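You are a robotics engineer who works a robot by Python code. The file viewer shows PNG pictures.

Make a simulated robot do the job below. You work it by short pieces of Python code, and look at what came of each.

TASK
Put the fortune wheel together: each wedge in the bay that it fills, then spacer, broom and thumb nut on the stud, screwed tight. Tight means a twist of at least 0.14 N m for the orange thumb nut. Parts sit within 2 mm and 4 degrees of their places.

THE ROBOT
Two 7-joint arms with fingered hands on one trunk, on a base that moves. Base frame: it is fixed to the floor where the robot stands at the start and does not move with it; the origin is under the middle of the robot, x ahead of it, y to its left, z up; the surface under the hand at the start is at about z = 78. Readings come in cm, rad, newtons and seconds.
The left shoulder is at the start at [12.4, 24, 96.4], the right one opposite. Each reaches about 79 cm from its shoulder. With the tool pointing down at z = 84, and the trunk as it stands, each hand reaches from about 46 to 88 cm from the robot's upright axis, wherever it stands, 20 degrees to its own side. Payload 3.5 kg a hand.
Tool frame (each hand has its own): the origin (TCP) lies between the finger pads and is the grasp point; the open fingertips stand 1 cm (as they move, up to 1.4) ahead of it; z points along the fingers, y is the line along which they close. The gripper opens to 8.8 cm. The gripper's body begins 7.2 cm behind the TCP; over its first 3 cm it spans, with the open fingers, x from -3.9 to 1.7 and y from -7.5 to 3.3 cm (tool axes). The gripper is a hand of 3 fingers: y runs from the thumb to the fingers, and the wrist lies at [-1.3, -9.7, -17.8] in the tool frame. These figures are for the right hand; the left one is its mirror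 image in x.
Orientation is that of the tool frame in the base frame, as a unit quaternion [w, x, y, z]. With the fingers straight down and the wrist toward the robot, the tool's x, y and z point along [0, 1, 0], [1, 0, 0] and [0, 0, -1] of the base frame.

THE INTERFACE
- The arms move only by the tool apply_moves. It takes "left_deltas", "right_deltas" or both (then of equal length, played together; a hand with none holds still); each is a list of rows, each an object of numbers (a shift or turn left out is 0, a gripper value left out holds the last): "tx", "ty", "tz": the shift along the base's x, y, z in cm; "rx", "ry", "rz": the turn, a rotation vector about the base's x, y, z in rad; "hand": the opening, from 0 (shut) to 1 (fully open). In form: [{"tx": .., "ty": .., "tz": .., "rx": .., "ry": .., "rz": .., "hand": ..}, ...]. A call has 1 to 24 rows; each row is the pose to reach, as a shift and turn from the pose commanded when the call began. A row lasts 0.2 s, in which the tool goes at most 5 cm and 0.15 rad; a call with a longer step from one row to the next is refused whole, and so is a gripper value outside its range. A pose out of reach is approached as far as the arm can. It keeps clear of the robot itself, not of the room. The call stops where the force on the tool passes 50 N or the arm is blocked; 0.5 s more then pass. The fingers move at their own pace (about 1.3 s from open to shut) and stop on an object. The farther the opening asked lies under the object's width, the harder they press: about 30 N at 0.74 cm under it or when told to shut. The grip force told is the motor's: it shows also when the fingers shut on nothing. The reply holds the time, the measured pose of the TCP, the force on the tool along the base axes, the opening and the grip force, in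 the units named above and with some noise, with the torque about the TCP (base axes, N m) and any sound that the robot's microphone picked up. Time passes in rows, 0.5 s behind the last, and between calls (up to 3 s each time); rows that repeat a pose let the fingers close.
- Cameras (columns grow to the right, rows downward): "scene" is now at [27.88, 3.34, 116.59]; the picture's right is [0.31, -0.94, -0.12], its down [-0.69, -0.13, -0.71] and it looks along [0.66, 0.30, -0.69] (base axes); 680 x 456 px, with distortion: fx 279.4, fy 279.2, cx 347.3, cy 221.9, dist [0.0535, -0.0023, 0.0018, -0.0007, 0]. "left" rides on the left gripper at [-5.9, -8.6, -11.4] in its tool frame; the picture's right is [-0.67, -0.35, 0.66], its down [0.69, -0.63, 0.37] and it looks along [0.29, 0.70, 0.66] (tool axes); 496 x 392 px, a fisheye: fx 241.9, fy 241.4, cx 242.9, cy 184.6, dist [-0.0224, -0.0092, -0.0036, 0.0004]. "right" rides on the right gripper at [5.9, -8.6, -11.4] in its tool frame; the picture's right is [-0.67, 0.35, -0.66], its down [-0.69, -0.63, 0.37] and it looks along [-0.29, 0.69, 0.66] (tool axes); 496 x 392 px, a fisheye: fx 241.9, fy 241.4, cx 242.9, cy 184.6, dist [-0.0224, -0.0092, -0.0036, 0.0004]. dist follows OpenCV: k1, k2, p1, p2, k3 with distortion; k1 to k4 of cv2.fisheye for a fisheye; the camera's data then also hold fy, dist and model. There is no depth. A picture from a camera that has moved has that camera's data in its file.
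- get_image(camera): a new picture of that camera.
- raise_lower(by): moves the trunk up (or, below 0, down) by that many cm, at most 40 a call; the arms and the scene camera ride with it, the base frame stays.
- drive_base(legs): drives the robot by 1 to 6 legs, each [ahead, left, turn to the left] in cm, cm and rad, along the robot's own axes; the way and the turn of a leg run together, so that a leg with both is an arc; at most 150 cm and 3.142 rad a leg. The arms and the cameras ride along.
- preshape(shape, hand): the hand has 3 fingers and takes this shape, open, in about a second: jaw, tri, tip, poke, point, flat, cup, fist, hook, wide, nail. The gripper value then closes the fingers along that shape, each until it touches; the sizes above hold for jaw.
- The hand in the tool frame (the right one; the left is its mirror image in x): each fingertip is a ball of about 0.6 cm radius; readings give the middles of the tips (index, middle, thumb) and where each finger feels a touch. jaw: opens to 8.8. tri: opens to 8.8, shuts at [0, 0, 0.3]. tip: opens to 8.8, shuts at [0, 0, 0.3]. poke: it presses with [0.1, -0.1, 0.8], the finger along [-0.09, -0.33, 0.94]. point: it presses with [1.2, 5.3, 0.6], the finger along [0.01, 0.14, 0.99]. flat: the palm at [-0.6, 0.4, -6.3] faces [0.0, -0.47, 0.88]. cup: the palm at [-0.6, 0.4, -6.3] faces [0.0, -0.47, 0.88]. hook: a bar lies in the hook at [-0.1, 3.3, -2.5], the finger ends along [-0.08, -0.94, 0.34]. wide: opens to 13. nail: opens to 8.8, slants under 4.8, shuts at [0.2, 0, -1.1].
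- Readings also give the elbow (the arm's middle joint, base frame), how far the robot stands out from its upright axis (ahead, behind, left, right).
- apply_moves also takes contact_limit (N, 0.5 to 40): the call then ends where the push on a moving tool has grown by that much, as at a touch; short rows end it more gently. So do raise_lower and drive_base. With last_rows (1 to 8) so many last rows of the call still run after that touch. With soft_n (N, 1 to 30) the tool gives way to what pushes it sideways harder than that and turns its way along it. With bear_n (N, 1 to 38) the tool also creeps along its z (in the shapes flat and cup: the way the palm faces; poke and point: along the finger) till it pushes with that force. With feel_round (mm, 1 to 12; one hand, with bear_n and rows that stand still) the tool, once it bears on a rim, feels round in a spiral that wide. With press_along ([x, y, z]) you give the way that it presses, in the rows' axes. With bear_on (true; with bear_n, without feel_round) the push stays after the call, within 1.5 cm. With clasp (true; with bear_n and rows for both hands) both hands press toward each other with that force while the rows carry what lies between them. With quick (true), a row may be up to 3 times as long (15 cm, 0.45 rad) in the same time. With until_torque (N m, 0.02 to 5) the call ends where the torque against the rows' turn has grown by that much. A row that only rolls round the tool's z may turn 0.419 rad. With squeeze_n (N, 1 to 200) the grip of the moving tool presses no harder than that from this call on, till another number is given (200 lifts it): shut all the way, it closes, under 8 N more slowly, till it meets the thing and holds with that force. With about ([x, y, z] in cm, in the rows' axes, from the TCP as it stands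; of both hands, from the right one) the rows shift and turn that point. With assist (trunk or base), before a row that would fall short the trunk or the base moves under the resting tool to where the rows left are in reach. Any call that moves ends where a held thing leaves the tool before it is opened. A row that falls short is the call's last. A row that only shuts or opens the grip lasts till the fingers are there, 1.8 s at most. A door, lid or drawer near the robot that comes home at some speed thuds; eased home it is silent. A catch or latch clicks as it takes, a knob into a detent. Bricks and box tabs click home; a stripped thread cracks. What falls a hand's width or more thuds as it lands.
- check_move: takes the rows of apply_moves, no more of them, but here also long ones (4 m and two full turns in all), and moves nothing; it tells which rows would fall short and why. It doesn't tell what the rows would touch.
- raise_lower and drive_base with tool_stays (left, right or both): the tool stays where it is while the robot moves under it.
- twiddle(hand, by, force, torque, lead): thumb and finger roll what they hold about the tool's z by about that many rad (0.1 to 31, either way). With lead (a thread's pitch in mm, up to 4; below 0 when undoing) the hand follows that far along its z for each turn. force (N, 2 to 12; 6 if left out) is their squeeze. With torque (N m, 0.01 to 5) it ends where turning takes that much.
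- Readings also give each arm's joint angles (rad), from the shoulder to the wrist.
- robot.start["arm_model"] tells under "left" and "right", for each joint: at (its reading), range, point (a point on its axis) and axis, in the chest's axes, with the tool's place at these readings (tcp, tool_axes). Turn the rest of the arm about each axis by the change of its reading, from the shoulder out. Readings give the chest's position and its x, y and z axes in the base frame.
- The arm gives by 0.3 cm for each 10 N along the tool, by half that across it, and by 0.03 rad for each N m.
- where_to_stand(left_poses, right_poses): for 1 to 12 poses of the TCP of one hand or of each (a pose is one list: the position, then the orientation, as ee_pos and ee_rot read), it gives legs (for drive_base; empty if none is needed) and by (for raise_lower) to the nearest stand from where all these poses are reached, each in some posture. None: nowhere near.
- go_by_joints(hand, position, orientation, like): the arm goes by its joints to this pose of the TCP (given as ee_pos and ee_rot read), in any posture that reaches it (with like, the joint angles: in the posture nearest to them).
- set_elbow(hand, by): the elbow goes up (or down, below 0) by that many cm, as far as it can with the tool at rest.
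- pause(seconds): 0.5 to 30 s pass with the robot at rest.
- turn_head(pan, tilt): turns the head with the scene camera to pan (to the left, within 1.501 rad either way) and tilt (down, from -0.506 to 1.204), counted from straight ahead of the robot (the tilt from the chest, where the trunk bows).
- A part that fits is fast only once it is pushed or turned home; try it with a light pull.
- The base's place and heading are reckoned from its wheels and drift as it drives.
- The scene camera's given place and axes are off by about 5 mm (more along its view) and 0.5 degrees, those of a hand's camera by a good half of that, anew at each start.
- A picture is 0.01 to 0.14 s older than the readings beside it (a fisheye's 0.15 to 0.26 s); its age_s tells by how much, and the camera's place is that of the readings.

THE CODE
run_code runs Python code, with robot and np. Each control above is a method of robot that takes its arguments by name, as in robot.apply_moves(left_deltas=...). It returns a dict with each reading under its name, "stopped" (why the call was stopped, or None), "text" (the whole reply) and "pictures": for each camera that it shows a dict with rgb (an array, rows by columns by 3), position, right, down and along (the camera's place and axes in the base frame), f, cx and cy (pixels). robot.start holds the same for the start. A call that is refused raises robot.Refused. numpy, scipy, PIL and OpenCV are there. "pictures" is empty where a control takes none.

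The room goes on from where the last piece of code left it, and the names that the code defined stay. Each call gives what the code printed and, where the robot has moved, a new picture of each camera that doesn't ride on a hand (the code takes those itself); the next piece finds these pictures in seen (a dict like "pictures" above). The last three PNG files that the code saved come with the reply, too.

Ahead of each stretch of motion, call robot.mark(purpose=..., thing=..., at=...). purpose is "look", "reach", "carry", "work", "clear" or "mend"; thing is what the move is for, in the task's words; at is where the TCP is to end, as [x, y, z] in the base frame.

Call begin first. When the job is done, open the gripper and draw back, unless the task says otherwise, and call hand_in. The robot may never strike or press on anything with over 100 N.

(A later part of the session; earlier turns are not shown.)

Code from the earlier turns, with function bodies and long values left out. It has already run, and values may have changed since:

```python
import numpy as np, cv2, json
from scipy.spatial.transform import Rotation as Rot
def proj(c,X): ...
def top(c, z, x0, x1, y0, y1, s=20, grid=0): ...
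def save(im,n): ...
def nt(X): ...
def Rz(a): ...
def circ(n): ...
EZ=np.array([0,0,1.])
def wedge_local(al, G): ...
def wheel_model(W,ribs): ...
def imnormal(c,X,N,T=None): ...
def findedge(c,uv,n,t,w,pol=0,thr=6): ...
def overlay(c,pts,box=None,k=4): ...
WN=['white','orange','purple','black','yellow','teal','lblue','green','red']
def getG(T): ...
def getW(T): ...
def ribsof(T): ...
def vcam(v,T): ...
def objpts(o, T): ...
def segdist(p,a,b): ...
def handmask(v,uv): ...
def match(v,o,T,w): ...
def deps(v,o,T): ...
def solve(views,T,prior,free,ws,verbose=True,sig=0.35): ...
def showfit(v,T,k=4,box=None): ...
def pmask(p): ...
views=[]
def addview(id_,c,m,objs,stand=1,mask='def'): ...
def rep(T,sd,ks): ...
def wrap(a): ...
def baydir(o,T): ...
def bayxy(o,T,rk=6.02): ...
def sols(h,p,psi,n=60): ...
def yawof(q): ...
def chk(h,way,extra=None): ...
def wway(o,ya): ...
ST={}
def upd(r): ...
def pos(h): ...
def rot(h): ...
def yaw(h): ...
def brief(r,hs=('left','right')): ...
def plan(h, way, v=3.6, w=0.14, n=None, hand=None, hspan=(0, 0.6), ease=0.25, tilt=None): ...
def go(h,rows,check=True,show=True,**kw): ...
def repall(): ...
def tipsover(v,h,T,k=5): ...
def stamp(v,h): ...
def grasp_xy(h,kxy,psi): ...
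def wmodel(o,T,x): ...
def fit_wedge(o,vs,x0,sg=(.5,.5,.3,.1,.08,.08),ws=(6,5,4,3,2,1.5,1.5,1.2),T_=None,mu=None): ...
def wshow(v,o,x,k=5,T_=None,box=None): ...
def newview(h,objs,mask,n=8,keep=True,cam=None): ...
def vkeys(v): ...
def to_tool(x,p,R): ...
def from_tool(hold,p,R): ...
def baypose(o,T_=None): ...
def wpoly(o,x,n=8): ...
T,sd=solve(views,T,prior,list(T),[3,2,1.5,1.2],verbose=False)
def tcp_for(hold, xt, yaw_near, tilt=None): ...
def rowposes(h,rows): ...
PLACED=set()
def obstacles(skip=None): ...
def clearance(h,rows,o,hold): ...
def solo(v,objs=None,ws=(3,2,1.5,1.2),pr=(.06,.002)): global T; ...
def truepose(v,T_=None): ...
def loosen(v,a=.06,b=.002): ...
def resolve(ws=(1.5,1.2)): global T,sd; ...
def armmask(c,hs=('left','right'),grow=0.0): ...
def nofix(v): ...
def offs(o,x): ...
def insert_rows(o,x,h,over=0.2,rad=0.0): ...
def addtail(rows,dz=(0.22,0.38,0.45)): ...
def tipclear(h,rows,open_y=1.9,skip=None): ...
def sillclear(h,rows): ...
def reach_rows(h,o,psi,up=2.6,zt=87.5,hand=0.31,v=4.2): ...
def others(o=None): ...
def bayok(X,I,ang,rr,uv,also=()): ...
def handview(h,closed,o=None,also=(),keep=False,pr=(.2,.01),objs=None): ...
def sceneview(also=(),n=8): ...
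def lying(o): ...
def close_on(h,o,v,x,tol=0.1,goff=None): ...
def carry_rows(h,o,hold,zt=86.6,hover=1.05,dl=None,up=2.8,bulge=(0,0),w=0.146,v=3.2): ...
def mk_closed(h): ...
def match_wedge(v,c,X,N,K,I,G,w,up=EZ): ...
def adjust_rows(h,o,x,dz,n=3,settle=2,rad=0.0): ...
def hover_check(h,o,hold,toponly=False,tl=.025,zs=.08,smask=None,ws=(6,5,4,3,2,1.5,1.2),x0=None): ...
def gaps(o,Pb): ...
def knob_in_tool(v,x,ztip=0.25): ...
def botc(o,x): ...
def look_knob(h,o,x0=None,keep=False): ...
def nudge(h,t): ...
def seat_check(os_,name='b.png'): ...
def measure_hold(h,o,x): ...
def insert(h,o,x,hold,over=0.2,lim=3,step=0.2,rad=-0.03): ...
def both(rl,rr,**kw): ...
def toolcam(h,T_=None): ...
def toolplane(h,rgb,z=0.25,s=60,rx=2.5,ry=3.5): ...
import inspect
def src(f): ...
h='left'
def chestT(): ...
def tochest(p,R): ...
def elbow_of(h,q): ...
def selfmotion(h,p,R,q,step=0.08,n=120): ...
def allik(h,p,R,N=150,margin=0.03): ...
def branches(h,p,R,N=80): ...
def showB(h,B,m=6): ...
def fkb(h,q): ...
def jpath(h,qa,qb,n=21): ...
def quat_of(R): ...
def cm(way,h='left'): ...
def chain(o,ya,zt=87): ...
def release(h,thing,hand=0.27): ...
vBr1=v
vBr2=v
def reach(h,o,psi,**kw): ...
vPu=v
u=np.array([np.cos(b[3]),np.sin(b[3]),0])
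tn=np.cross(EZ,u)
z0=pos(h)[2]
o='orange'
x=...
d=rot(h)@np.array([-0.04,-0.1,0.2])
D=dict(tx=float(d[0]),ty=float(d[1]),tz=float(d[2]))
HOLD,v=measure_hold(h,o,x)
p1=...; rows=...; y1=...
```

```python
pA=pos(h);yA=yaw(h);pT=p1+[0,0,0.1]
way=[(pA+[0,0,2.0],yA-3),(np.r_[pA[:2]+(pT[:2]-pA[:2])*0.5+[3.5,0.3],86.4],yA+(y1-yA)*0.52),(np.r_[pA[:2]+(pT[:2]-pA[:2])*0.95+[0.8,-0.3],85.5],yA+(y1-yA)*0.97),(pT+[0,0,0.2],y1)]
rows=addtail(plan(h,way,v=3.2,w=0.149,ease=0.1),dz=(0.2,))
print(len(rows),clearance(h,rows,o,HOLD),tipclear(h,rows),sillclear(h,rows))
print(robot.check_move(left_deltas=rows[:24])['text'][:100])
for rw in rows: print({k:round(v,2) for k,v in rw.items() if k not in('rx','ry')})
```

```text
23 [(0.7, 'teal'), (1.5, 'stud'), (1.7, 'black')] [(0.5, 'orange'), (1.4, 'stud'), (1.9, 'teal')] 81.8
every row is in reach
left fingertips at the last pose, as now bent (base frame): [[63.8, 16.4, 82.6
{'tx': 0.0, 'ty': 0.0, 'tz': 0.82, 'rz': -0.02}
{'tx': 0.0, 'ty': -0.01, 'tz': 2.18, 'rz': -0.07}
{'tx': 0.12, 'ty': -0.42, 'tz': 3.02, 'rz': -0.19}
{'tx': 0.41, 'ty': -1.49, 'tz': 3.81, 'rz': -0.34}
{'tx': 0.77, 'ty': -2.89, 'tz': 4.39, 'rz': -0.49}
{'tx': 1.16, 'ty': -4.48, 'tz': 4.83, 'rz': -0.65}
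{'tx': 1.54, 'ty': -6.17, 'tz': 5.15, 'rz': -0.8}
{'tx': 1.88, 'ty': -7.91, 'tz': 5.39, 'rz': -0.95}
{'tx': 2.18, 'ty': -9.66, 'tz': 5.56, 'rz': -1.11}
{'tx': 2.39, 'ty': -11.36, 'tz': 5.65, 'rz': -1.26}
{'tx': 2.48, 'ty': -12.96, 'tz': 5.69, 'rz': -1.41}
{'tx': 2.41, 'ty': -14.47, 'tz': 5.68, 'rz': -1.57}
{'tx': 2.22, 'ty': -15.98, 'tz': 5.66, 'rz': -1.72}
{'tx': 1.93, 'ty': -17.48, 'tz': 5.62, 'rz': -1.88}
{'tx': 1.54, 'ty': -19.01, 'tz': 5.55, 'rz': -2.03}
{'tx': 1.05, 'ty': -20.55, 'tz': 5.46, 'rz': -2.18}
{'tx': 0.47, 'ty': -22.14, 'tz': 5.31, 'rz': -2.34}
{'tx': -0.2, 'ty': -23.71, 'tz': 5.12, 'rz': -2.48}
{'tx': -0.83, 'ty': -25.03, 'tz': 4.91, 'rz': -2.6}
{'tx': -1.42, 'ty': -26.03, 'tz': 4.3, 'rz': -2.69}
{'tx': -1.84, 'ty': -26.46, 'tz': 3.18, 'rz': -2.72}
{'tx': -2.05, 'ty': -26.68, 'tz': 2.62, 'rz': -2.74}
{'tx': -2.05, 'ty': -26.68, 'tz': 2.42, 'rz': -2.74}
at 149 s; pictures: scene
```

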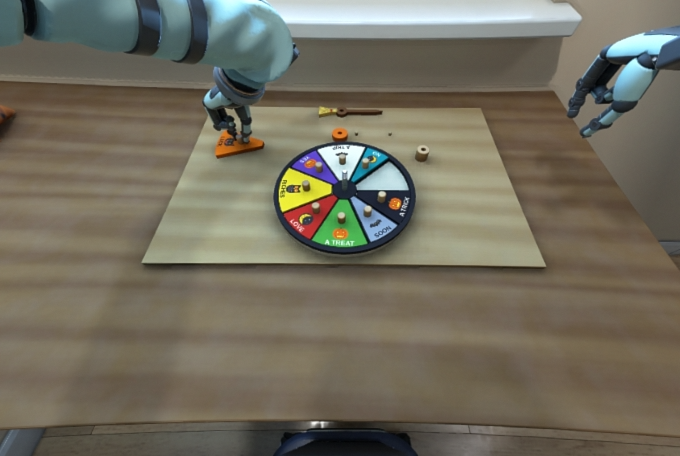

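```python
way[2]=(np.r_[pA[:2]+(pT[:2]-pA[:2])*0.975+[0.6,-0.4],85.5],yA+(y1-yA)*0.98)
rows=addtail(plan(h,way,v=3.2,w=0.143,ease=0.1),dz=(0.2,))
st=np.abs(np.diff([0]+[rw['rz'] for rw in rows]));print(len(rows),st.max(),clearance(h,rows,o,HOLD),tipclear(h,rows))
if len(rows)<=24 and st.max()<0.15:
    robot.mark(purpose='carry',thing='orange wedge',at=np.round(pT,2).tolist())
    r=go(h,rows)
    if r is not None and np.linalg.norm(pos(h)-p1)<1:
        x,xa,vh,vs=hover_check(h,o,HOLD,tl=0.04)
        print(np.round(gaps(o,botc(o,x)),2))
```

```text
24 0.14580000000000015 [(0.9, 'teal'), (1.7, 'black'), (1.7, 'stud')] [(0.5, 'orange'), (1.4, 'stud'), (1.9, 'teal')]
t 154.0 stopped: None
left [63.72, 17.09, 83.05] yaw -66.35 zaxis [-1.0, -4.0] F [0.1, -0.7, 0.0] M [0.01, -0.03, 0.0] w 0.22 gf 3.1
   tips [[-0.18, 0.88, 0.4], [0.73, -0.31, -4.48], [-0.06, -1.11, 0.31]] q [1.936, 0.733, -1.346, 1.47, 2.204, -1.091, -0.106] elbow [39.05, 45.92, 101.6]
   > left_touch: [[0.12, 0.54, 0.41], -, [0.13, -0.6, 0.28]]
   > left joints allow a turn about the tool's z of: [1.222, -2.269]
   base [6.7, 4.12, 0.312] chest [14.69, 6.7, 98.36]
l96 view fix [-0.04 -0.01 -0.04  0.29  0.04  0.27] n 133 med 0.13
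   hand at picture minus reading [-0.   -0.03  0.07]
s97 view fix [ 0.01  0.01 -0.03 -0.02  0.06  0.02] n 163 med 0.09
orange knob foot [63.76 17.32 81.88] dir -42.17 tilt 1.9 2.3 sd [0.039, 0.033, 0.068] [0.39, 0.77, 1.15] n 63 med 0.15
  vs bay: radial -0.11 tangential 0.11 height 1.19 angle 8.45
   in tool [ 0.14 -0.23  1.25]
orange knob foot [63.76 17.33 81.86] dir -42.18 tilt 2.0 2.6 sd [0.024, 0.02, 0.04] [0.33, 0.54, 0.72] n 145 med 0.12
  vs bay: radial -0.11 tangential 0.11 height 1.18 angle 8.44
   corner heights [0.98 0.93 0.95 1.4  1.4 ]
[[ 0.86  6.38 10.47  0.98]
 [ 4.35  2.98 10.18  0.93]
 [ 7.17 -0.72  9.92  0.95]
 [ 0.7   0.49  1.87  1.4 ]
 [-0.34  1.66  2.31  1.4 ]]
at 154 s; pictures: scene, a.png, b.png
```

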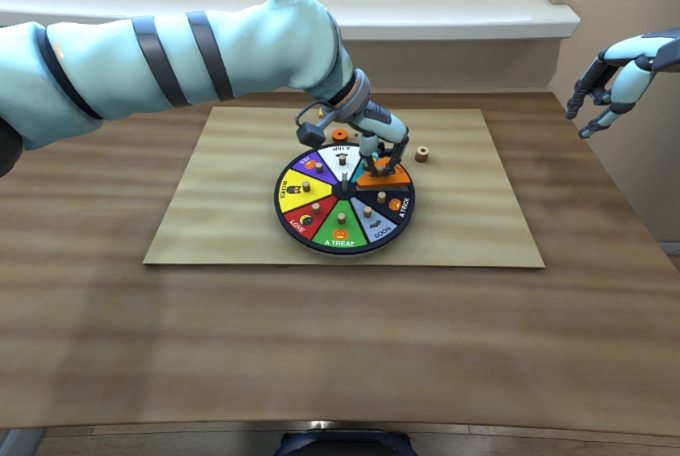

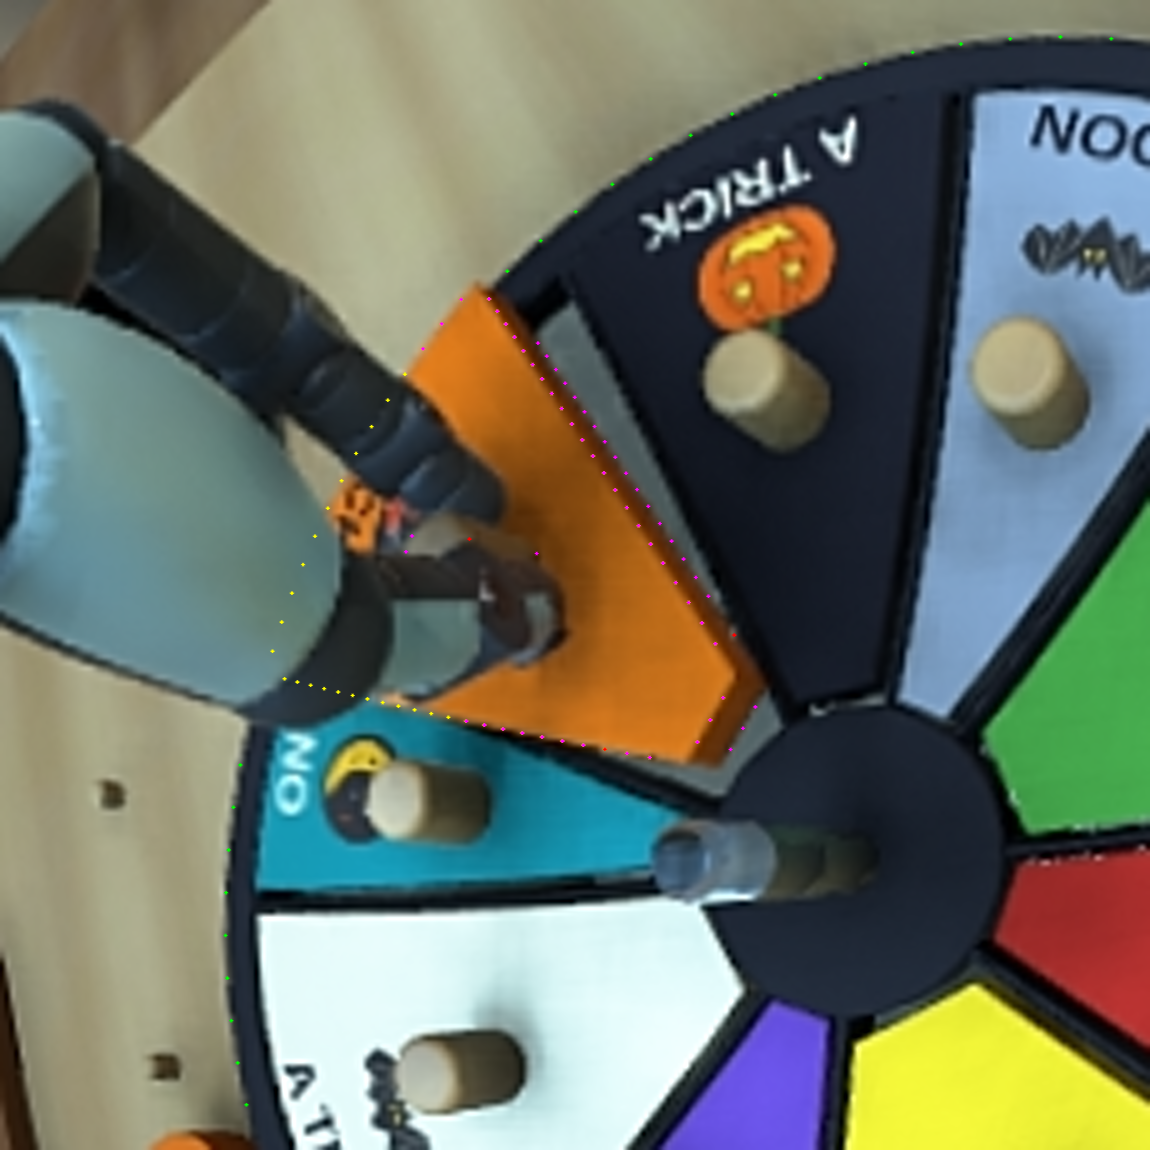

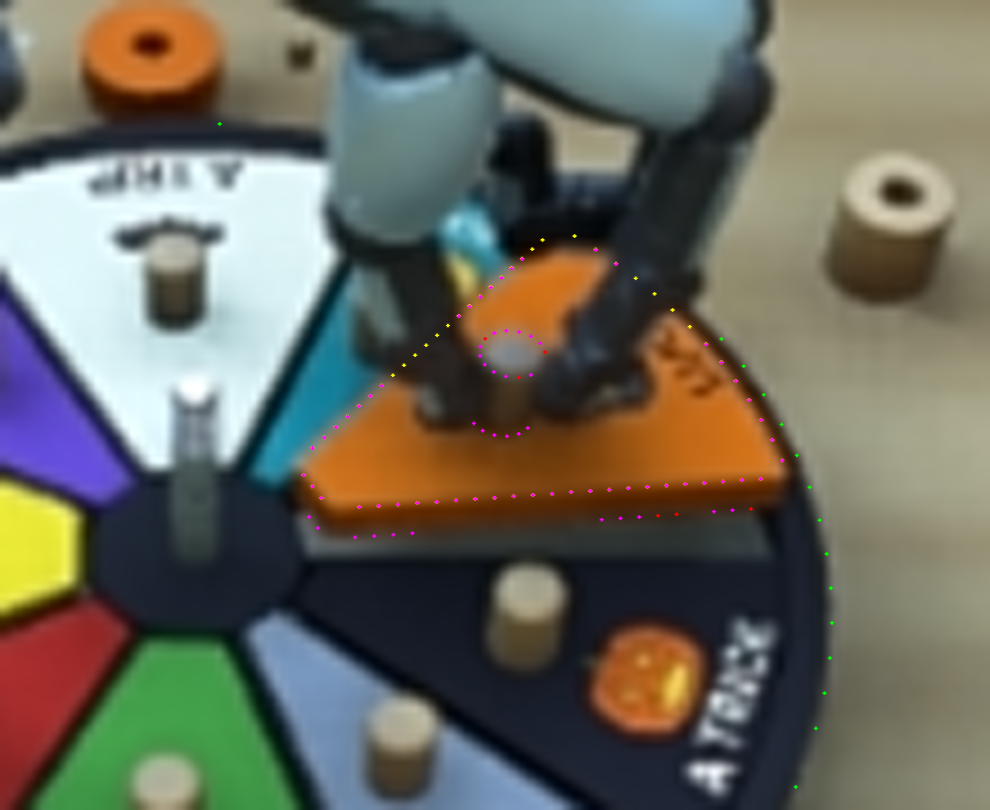

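```python
HOLD=to_tool(x,*truepose(vh))
robot.mark(purpose='carry',thing='orange wedge',at=np.round(pos(h)-[0.0,0.15,1.2],2).tolist())
out=insert(h,o,x,HOLD,rad=-0.03)
```

```text
t 156.8 stopped: stopped in row 9 (left hand): the force on the tool changed by as much as was asked; the commanded pose now lies on the row's line, as far along as the tool got
left [63.56, 17.02, 81.92] yaw -74.94 zaxis [-4.0, -3.0] F [-1.1, -0.3, -0.1] M [-0.01, -0.02, -0.03] w 0.42 gf 4.5
   tips [[-0.23, 0.77, 0.4], [0.66, -0.28, -4.65], [-0.06, -1.11, 0.31]] q [1.885, 0.686, -1.292, 1.389, 2.292, -1.194, -0.283] elbow [39.6, 45.02, 99.98]
   > left_touch: [[-0.01, 0.42, 0.43], -, [0.03, -0.65, 0.28]]
   > left joints allow a turn about the tool's z of: [1.047, -2.443]
   > stopped in row 9 (left hand): the force on the tool changed by as much as was asked; the commanded pose now lies on the row's line, as far along as the tool got
   base [6.7, 4.12, 0.312] chest [14.68, 6.7, 98.36]
went down 1.13 of 1.18
l98 view fix [-0.06  0.03  0.08  0.37 -0.    0.05] n 121 med 0.15
   hand at picture minus reading [ 0.08 -0.09 -0.01]
s99 view fix [ 0.01  0.01 -0.02 -0.01  0.06  0.01] n 159 med 0.09
orange knob foot [63.74 17.25 80.7 ] dir -51.11 tilt -0.1 1.8 sd [0.044, 0.038, 0.076] [0.4, 0.78, 1.59] n 41 med 0.09
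  vs bay: radial -0.06 tangential 0.05 height 0.02 angle -0.48
   in tool [ 0.19 -0.28  1.21]
orange knob foot [63.78 17.22 80.69] dir -51.21 tilt -0.0 0.4 sd [0.028, 0.024, 0.041] [0.36, 0.57, 0.99] n 105 med 0.10
  vs bay: radial -0.02 tangential 0.06 height 0.00 angle -0.59
   corner heights [ 0.01 -0.01 -0.03  0.01  0.02]
[[ 0.1   6.85 10.3   0.01]
 [ 3.74  3.73 10.34 -0.01]
 [ 6.91  0.1  10.38 -0.03]
 [ 1.31  0.01  2.16  0.01]
 [ 0.18  1.12  2.1   0.02]]
at 157 s; pictures: scene, a.png, b.png
```

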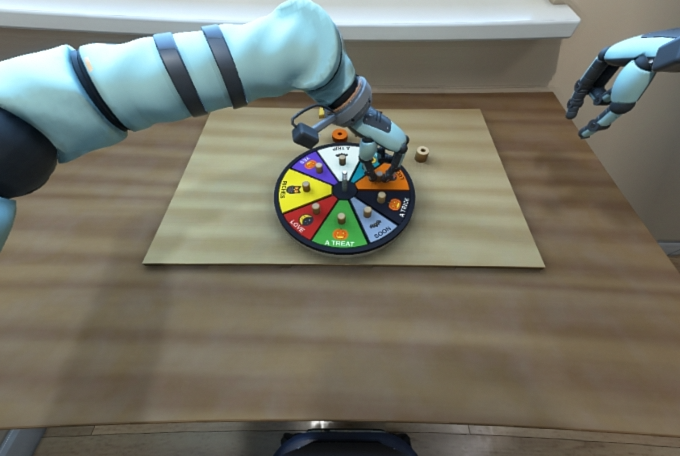

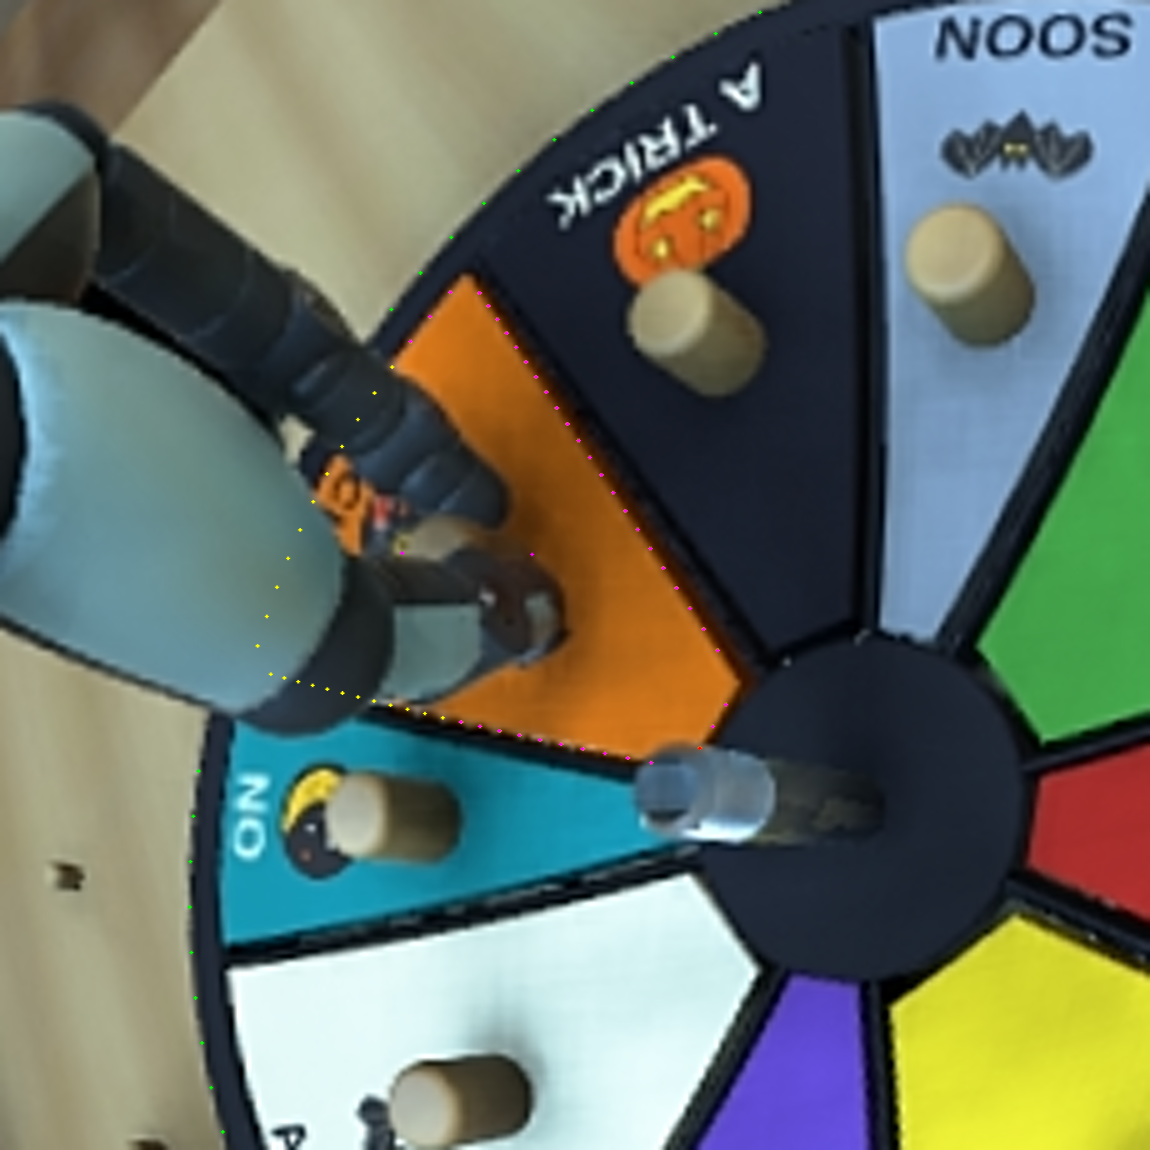

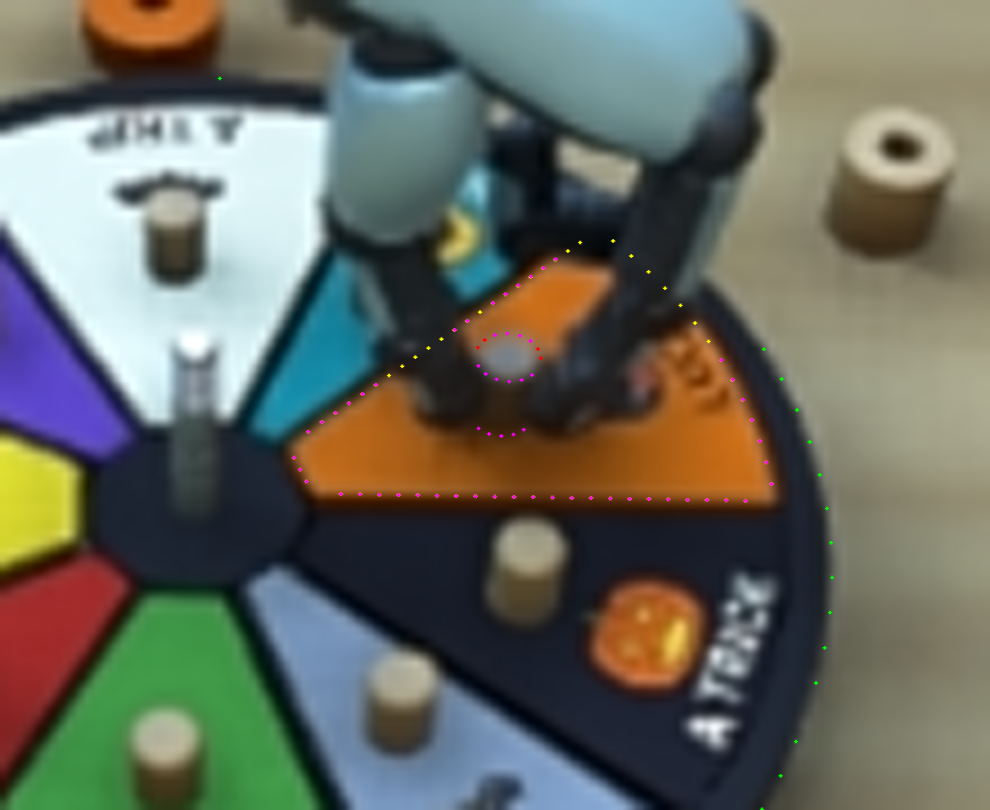

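```python
PLACED.add('orange')
vOr=vh
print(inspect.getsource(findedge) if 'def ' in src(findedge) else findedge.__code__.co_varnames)
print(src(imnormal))
print({k:round(float(T[k]),3) for k in T if not k.startswith('v') and not k.startswith('rib') and not any(k.startswith(w) for w in WN)})
V={v_['id']:v_ for v_ in views+[vBr1,vBr2,vPu,vOr]}
ims=[]
for k in ('l69','l70','l98','r40','r47','r55'):
    c=vcam(V[k],T);a=proj(c,np.array([[T['w_x'],T['w_y'],80.7],[T['w_x'],T['w_y'],84.85]]));m=a.mean(0).astype(int)
    print(k,np.round(a,1).tolist(),np.round(c['position'],1))
    im=np.zeros((80,80,3),np.float32);src_=np.asarray(c['rgb'],np.float32)
    M=np.float32([[1,0,40-m[0]],[0,1,40-m[1]]]);im=cv2.warpAffine(src_,M,(80,80))
    ims.append(np.clip(cv2.resize(im,None,fx=7,fy=7,interpolation=cv2.INTER_CUBIC),0,255))
save(np.vstack([np.hstack(ims[:3]),np.hstack(ims[3:])]),'a.png')
```

```text
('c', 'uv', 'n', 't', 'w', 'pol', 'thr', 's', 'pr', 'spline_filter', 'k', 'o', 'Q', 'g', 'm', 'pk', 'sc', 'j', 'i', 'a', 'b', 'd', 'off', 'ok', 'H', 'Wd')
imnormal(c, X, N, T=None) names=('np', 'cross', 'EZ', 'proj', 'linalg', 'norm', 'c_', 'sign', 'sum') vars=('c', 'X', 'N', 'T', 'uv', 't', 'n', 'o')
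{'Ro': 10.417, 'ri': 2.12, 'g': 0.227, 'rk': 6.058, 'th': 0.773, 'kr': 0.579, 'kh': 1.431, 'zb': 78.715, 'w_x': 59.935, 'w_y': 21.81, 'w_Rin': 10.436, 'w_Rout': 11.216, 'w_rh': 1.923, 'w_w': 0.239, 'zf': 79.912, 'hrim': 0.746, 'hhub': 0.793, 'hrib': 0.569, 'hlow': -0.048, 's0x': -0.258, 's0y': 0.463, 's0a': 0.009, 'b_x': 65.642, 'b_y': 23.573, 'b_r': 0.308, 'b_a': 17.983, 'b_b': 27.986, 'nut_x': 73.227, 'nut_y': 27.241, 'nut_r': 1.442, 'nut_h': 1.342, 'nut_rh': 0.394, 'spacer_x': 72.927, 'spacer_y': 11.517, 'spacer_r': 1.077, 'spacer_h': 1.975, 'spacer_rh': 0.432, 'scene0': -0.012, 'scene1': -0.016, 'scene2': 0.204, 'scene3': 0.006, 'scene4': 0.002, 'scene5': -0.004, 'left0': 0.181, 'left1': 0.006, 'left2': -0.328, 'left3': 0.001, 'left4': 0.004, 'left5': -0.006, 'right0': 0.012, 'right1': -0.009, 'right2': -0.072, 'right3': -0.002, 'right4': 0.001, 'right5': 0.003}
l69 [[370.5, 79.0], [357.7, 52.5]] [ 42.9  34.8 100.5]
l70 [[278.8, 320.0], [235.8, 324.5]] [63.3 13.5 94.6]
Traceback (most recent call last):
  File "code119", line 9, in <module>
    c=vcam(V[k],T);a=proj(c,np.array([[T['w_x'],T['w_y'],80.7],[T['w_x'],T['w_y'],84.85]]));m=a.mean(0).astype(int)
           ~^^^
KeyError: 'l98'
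at 157 s; pictures: none, as the robot has not moved
```

```python
vOr=out[2];print(vOr['id'],vh['id'])
V={v_['id']:v_ for v_ in views+[vBr1,vBr2,vPu,vOr,vh]}
def patch(c,m,hw=40,k=7,gam=1.0):
    M=np.float32([[1,0,hw-int(m[0])],[0,1,hw-int(m[1])]]);im=cv2.warpAffine(np.asarray(c['rgb'],np.float32),M,(2*hw,2*hw))
    im=np.clip(cv2.resize(im,None,fx=k,fy=k,interpolation=cv2.INTER_CUBIC),0,255)
    return np.ascontiguousarray((255*(im/255)**gam).astype(np.uint8)),(lambda uv:((np.asarray(uv)-np.array([int(m[0])-hw,int(m[1])-hw])+0.5)*k-0.5))
def dots(im,uv,col=(255,0,255),r=1):
    for p in np.asarray(uv).reshape(-1,2):
        if np.isfinite(p).all() and np.abs(p).max()<1e4: cv2.circle(im,(int(round(p[0]*8)),int(round(p[1]*8))),r*8,col,-1,cv2.LINE_AA,3)
ims=[]
for k in ('l69','l70',vOr['id'],'r40','r47','r55'):
    c=vcam(V[k],T);A=np.array([[T['w_x'],T['w_y'],z] for z in (80.7,81.7,82.7,83.7,84.7)]);a=proj(c,A);m=a.mean(0)
    print(k,np.round(c['position'],1))
    im,f=patch(c,m,36,7,0.7);dots(im,f(a),(255,0,0),2);ims.append(im)
save(np.vstack([np.hstack(ims[:3]),np.hstack(ims[3:])]),'a.png')
```

```text
l98 l96
l69 [ 42.9  34.8 100.5]
l70 [63.3 13.5 94.6]
l98 [55.4 24.1 93.3]
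r40 [48.9 -3.  92. ]
r47 [73.2 10.2 92.3]
r55 [71.5 15.6 92.4]
at 157 s; pictures: a.png
```

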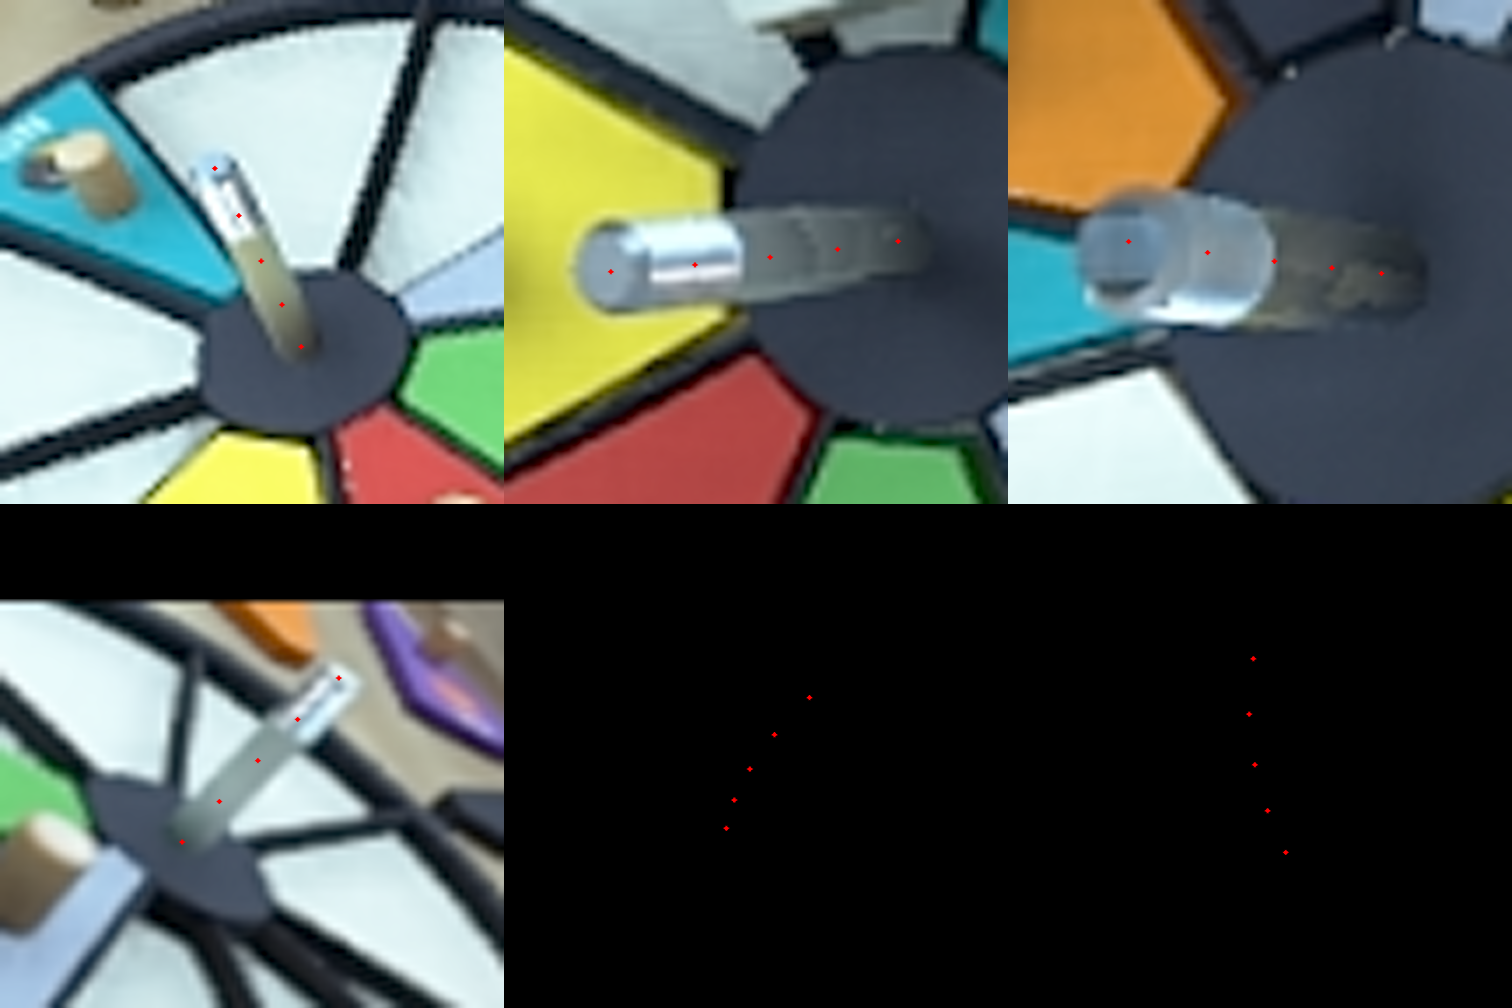

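```python
from scipy.ndimage import map_coordinates as mapc, gaussian_filter1d as gf1
from scipy.optimize import least_squares as lsq
def edges2(c,X,Tn,w,mask=None,thr=3.0):
    uv=proj(c,X);t=proj(c,X+0.01*Tn)-uv;t/=np.linalg.norm(t,axis=1)[:,None]+1e-12;n=np.c_[-t[:,1],t[:,0]]
    s=np.arange(-w-2.5,w+2.51,0.25);im=np.asarray(c['rgb'],np.float32)
    if '_g' not in c: c['_g']=255*(np.clip(im,0,255)/255)**0.75
    im=c['_g'];pr=0
    for a in (-0.7,0,0.7):
        Q=uv[:,None,:]+s[None,:,None]*n[:,None,:]+a*t[:,None,:]
        pr=pr+np.stack([cv2.remap(im[...,k].astype(np.float32),Q[...,0].astype(np.float32),Q[...,1].astype(np.float32),cv2.INTER_CUBIC) for k in range(3)],-1)/3
    g=gf1(pr,1.6,axis=1,order=1)*4;m=np.sqrt((g**2).mean(-1))
    pk=np.zeros_like(m,bool);pk[:,1:-1]=(m[:,1:-1]>=m[:,:-2])&(m[:,1:-1]>m[:,2:]);pk&=np.abs(s)[None]<=w
    sc=np.where(pk,np.minimum(m,25)*np.exp(-0.5*(s[None]/(0.7*w))**2),0);j=np.clip(sc.argmax(1),1,len(s)-2);i=np.arange(len(j))
    a,b,d=m[i,j-1],m[i,j],m[i,j+1];off=s[j]+0.25*np.clip(0.5*(a-d)/(a-2*b+d-1e-9),-1,1)
    ok=(sc[i,j]>0)&(b>thr);H,W=im.shape[:2];ok&=(uv[:,0]>3)&(uv[:,0]<W-4)&(uv[:,1]>3)&(uv[:,1]<H-4)
    if mask is not None:
        ok&=~(mask[np.clip(uv[:,1].round().astype(int),0,H-1),np.clip(uv[:,0].round().astype(int),0,W-1)]>0)
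    return uv+off[:,None]*n,n,ok
def gfit(model,x0,sg,cams,masks=None,ws=(4,3,2,1.5,1.2),mu=None,sig=0.25,wts=None):
    # model(x,c)->X,Tn,vis ; fixed number of points
    x=np.array(x0,float);mu=x.copy() if mu is None else np.array(mu,float);sg=np.array(sg,float);masks=masks or [None]*len(cams);wts=wts or [1]*len(cams)
    for w in ws:
        obs=[]
        for c,mk in zip(cams,masks):
            X,Tn,vis=model(x,c);P,n,ok=edges2(c,X,Tn,w if c['model']=='fisheye' else max(1.2,w*0.6),mk);obs.append((P,n,ok&vis,vis))
        def res(x):
            return np.concatenate([k*((proj(c,model(x,c)[0])-P)*n).sum(1)[ok]/sig for c,(P,n,ok,_),k in zip(cams,obs,wts)])
        r0=res(x);sc=max(1.0,w/1.5)
        for it in range(3):
            r=res(x);W=1/(1+(r/(1.5*sc))**2)
            J=np.stack([(res(x+np.eye(len(x))[k]*1e-4)-r)/1e-4 for k in range(len(x))],1)
            A=0.5*J.T@(J*W[:,None])+np.diag(1/sg**2);x=x-np.linalg.solve(A,0.5*J.T@(W*r)+(x-mu)/sg**2)
    r=res(x);return x,np.sqrt(np.diag(np.linalg.inv(A))),obs,(len(r),float(np.median(np.abs(r))*sig))
def gshow(model,x,cams,obs,hw=36,k=7,gam=0.7,cols=3):
    ims=[]
    for c,(P,n,ok,vis) in zip(cams,obs):
        X=model(x,c)[0];uv=proj(c,X);hw_=hw if c['model']=='fisheye' else hw//2;k_=k*hw//hw_
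        im,f=patch(c,(uv[vis].min(0)+uv[vis].max(0))/2,hw_,k_,gam);e=np.abs(((uv-P)*n).sum(1))
        dots(im,f(uv[ok&(e<0.6)]),(255,0,255));dots(im,f(uv[ok&(e>=0.6)]),(255,0,0));dots(im,f(uv[vis&~ok]),(255,255,0));ims.append(im)
    cols=min(cols,len(ims))
    while len(ims)%cols: ims.append(np.zeros_like(ims[0]))
    return np.vstack([np.hstack(ims[i:i+cols]) for i in range(0,len(ims),cols)])
def ringpts(cen,Rm,r,z,n):
    a=np.arange(n)*2*np.pi/n;N=np.c_[np.cos(a),np.sin(a),0*a]@Rm.T
    return cen+r*N+z*Rm[:,2],np.cross(Rm[:,2],N),N
def silpts(cen,Rm,r,zs,c):
    ax=Rm[:,2];d=c['position']-cen;d=d-ax*(d@ax);L=np.linalg.norm(d);e=d/L;f=np.cross(ax,e);ca=min(r/L,0.999);sa=np.sqrt(1-ca*ca)
    X=np.vstack([cen+r*(ca*e+s*sa*f)+np.outer(zs,ax) for s in (1,-1)]);return X,np.tile(ax,(len(X),1))
def studm(x,c):
    cen=np.array([x[0],x[1],0]);I=np.eye(3);d=c['position']-cen;d[2]=0;d/=np.linalg.norm(d)
    A,TA=silpts(cen,I,x[2],np.linspace(x[6]+0.15,x[4]-0.3,6),c);B,TB=silpts(cen,I,x[3],np.linspace(81.0,x[6]-0.2,9),c)
    C,TC,NC=ringpts(cen,I,x[5],x[4],20);D,TD,ND=ringpts(cen,I,x[2],x[6],20)
    return np.vstack([A,B,C,D]),np.vstack([TA,TB,TC,TD]),np.r_[np.ones(30,bool),np.ones(20,bool),ND@d>0.4]
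cams=[vcam(V[k],T) for k in ('l69','l70','l96','l98','r40')]
xs,sd_,obs,st=gfit(studm,[T['w_x'],T['w_y'],0.37,0.37,84.75,0.28,83.35],[.2,.2,.1,.1,.2,.1,.2],cams,ws=(2.5,2,1.5,1.2))
print(np.round(xs,3),np.round(sd_,3),st,T['w_x'],T['w_y'])
save(gshow(studm,xs,cams,obs),'a.png')
```

```text
[59.96 21.85  0.4   0.4  84.78  0.3  83.53] [0.   0.   0.   0.   0.01 0.   0.01] (282, 0.20459738553524398) 59.93547961928605 21.81046886699496
at 157 s; pictures: a.png
```

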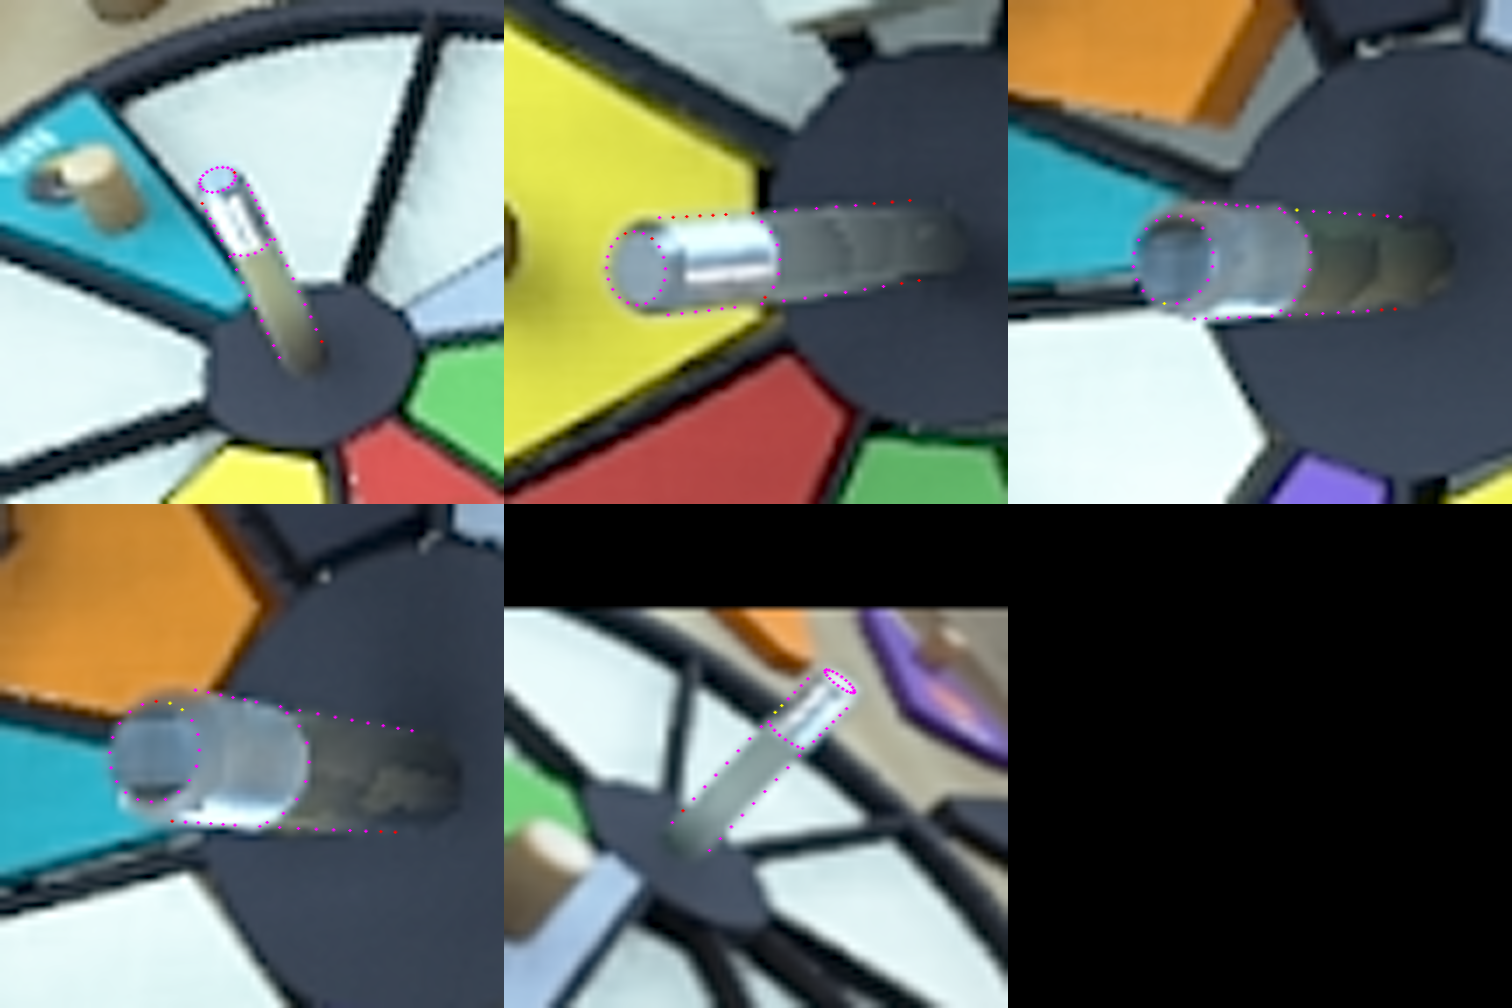

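```python
STUD=xs.copy()
def Rt(tx,ty): return Rot.from_rotvec([tx,ty,0]).as_matrix()
def ringm(cen,Rm,r,hh,rh,c,n=28,sil=True):
    d=c['position']-cen;d=d-Rm[:,2]*(d@Rm[:,2]);d/=np.linalg.norm(d)
    A,TA,NA=ringpts(cen,Rm,r,hh,n);B,TB,NB=ringpts(cen,Rm,rh,hh,16);C,TC,NC=ringpts(cen,Rm,r,0,n);D,TD=silpts(cen,Rm,r,np.linspace(0.2,0.8,4)*hh,c)
    L=np.linalg.norm(np.cross(c['position']-cen,Rm[:,2]))
    return np.vstack([A,B,C,D]),np.vstack([TA,TB,TC,TD]),np.r_[np.ones(n+16,bool),NC@d>r/L+0.15,np.full(8,sil)]
def inview(k,P,m=12):
    c=vcam(V[k],T);uv=proj(c,np.array(P));return np.hypot(uv[0]-c['cx'],uv[1]-c['cy'])<235 and m<uv[0]<496-m and m<uv[1]<392-m and c['model']=='fisheye', round(float(np.linalg.norm(c['position']-P)),1)
for nm,P in (('spacer',[72.93,11.52,80]),('nut',[73.23,27.24,80]),('broom',[80.7,29.3,79.4])):
    print(nm,[(k,inview(k,P)[1]) for k in V if inview(k,P)[0]])
ks=['l76','l77','l84','r47','r55','l70'];ims=[]
for k in ks:
    c=vcam(V[k],T);im=top(c,79.4,76,86,19,37,s=30,grid=0);ims.append(np.ascontiguousarray((255*(im/255.)**0.7).astype(np.uint8)))
save(np.vstack([np.hstack(ims[:2]),np.hstack(ims[2:4]),np.hstack(ims[4:])]),'a.png')
```

```text
spacer [('1right', 52.8), ('0left', 54.5), ('0right', 54.4), ('g1', 24.7), ('gB', 22.2), ('gC', 22.2), ('r6', 29.5), ('r18', 14.1), ('r40', 30.6), ('r47', 12.4), ('r55', 13.1), ('l69', 43.2), ('l70', 17.6), ('l98', 25.3), ('l96', 26.1)]
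nut [('1left', 56.9), ('1right', 52.5), ('0left', 51.3), ('0right', 58.3), ('g1', 34.3), ('gB', 32.5), ('gC', 32.6), ('r6', 27.2), ('r40', 40.6), ('r55', 17.1), ('l65', 34.6), ('l69', 37.4), ('l70', 22.4), ('l76', 12.5), ('l77', 12.5), ('l84', 26.4), ('l98', 22.4), ('l96', 24.1)]
broom [('1left', 62.3), ('1right', 58.2), ('0left', 57.2), ('0right', 64.4), ('g1', 40.0), ('gB', 38.4), ('gC', 38.5), ('r6', 33.7), ('r40', 47.1), ('r55', 21.0), ('l65', 41.2), ('l69', 43.7), ('l70', 28.0), ('l76', 16.1), ('l77', 16.2), ('l84', 29.2), ('l96', 30.9)]
at 157 s; pictures: a.png
```

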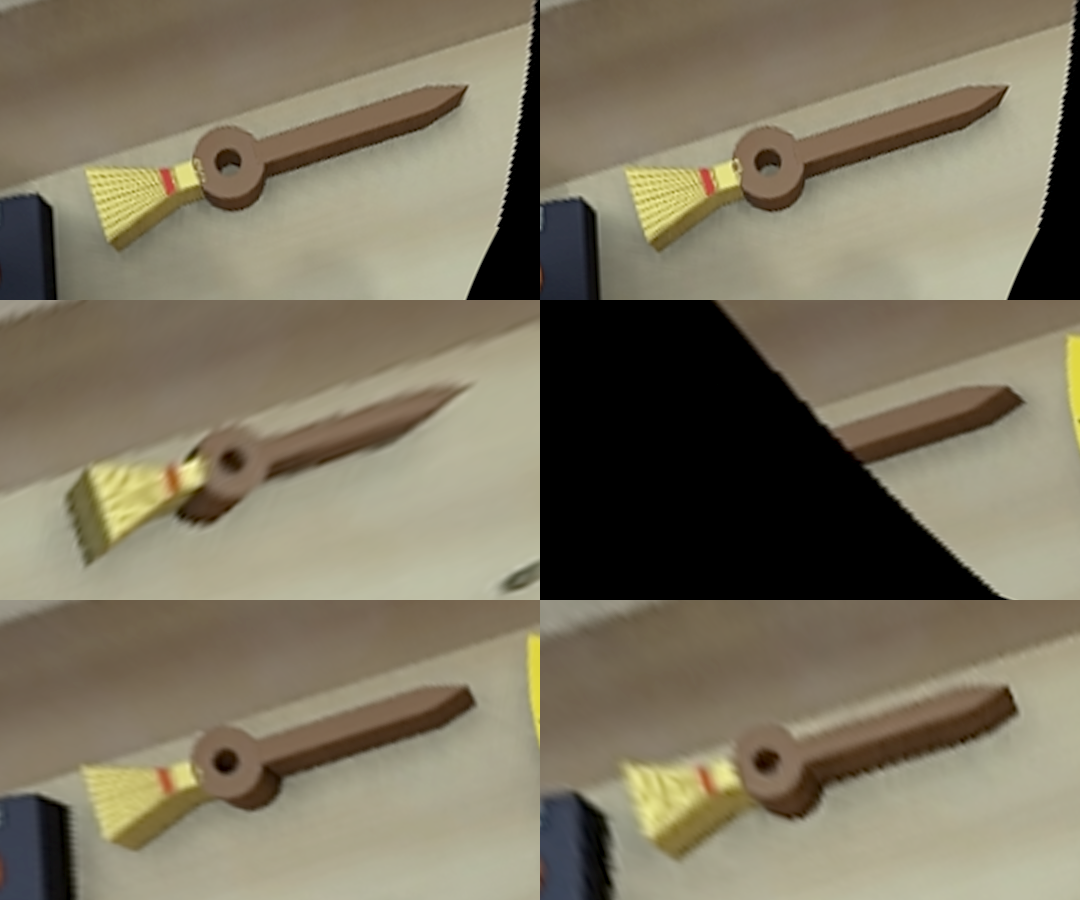

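```python
def Rpose(a,tx,ty): return Rt(tx,ty)@Rot.from_rotvec([0,0,a]).as_matrix()
def broom_pts(cen,Rm,D,c):
    r,hh,rh,hw,L1,L2,nw,B1,B2,bw=D
    Xs=[];Ts=[];Vs=[];cl=Rm.T@(c['position']-cen)
    def seg(p,q,n,nrm):
        p=np.array(p);q=np.array(q);s=(np.arange(n)+0.5)/n;P=p+np.outer(s,q-p);t=(q-p)/np.linalg.norm(q-p);nv=np.array([t[1],-t[0]])*nrm
        for z in (hh,0):
            Xs.append(np.c_[P,np.full(n,z)]);Ts.append(np.tile(np.r_[t,0],(n,1)))
            Vs.append(np.ones(n,bool) if z>0 else ((cl[:2]-P)@nv>0.25*abs(cl[2])))
    for s in (1,-1):
        seg((r+0.9,s*hw),(L1-0.1,s*hw),10,-s);seg((L1+0.1,s*hw*0.93),(L2-0.3,s*hw*0.3/(L2-L1)),3,-s)
        seg((-B1-0.2,s*(nw+0.2*(bw-nw)/(B2-B1))),(-B2+0.1,s*(bw-0.1*(bw-nw)/(B2-B1))),5,s)
    seg((-B2,-bw+0.2),(-B2,bw-0.2),5,-1)
    a=np.radians(np.r_[np.linspace(30,145,9),np.linspace(215,330,9)]);N=np.c_[np.cos(a),np.sin(a),0*a];Tn=np.c_[-N[:,1],N[:,0],0*a]
    for z in (hh,0):
        Xs.append(r*N+[0,0,z]);Ts.append(Tn);Vs.append(np.ones(18,bool) if z>0 else ((cl-r*N)[:,:2]*N[:,:2]).sum(1)>0.3*abs(cl[2]))
    a=np.arange(16)*np.pi/8;N=np.c_[np.cos(a),np.sin(a),0*a];Xs.append(rh*N+[0,0,hh]);Ts.append(np.c_[-N[:,1],N[:,0],0*a]);Vs.append(np.ones(16,bool))
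    return cen+np.vstack(Xs)@Rm.T,np.vstack(Ts)@Rm.T,np.concatenate(Vs)
bm=lambda x,c: broom_pts(np.array([x[0],x[1],x[2]]),Rpose(x[3],0,0),x[4:],c)
cams=[vcam(V[k],T) for k in ('l76','l77','r55','l70')]
xb,sd_,obs,st=gfit(bm,[80.63,29.4,T['zb'],np.radians(-72.6),1.17,0.75,0.43,0.36,7.0,8.35,0.4,2.1,4.5,1.3],[.3,.3,.03,.05,.1,.1,.1,.1,.3,.3,.05,.2,.2,.2],cams,ws=(3,2,1.5,1.2),wts=[1,1,0.7,0.4])
print('broom',np.round(xb,3),np.degrees(xb[3]),st)
save(gshow(bm,xb,cams,obs,hw=76,k=4,cols=2),'a.png')
rm=lambda x,c: ringm(np.array([x[0],x[1],T['zb']]),np.eye(3),x[2],x[3],x[4],c)
cams=[vcam(V[k],T) for k in ('r18','r47','r55','l70')]
xsp,sd_,obs,st=gfit(rm,[T['spacer_x'],T['spacer_y'],1.08,1.98,0.44],[.2,.2,.1,.1,.1],cams,ws=(2.5,2,1.5,1.2));print('spacer',np.round(xsp,3),st)
im1=gshow(rm,xsp,cams,obs,hw=40,k=5,cols=4)
cams=[vcam(V[k],T) for k in ('l76','l77','r55','l70')]
xn,sd_,obs,st=gfit(rm,[T['nut_x'],T['nut_y'],1.44,1.34,0.42],[.2,.2,.1,.1,.1],cams,ws=(2.5,2,1.5,1.2));print('nut',np.round(xn,3),st)
save(np.vstack([im1,gshow(rm,xn,cams,obs,hw=40,k=5,cols=4)]),'b.png')
```

```text
broom [80.54 29.38 78.7  -1.26  1.19  0.76  0.44  0.41  7.01  8.44  0.41  2.07  4.61  1.32] -72.23411781923221 (400, 0.08535286411648083)
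spacer [72.93 11.51  1.08  1.97  0.44] (238, 0.13603409791559046)
nut [73.2  27.22  1.46  1.37  0.43] (226, 0.20076018596302025)
at 157 s; pictures: a.png, b.png
```

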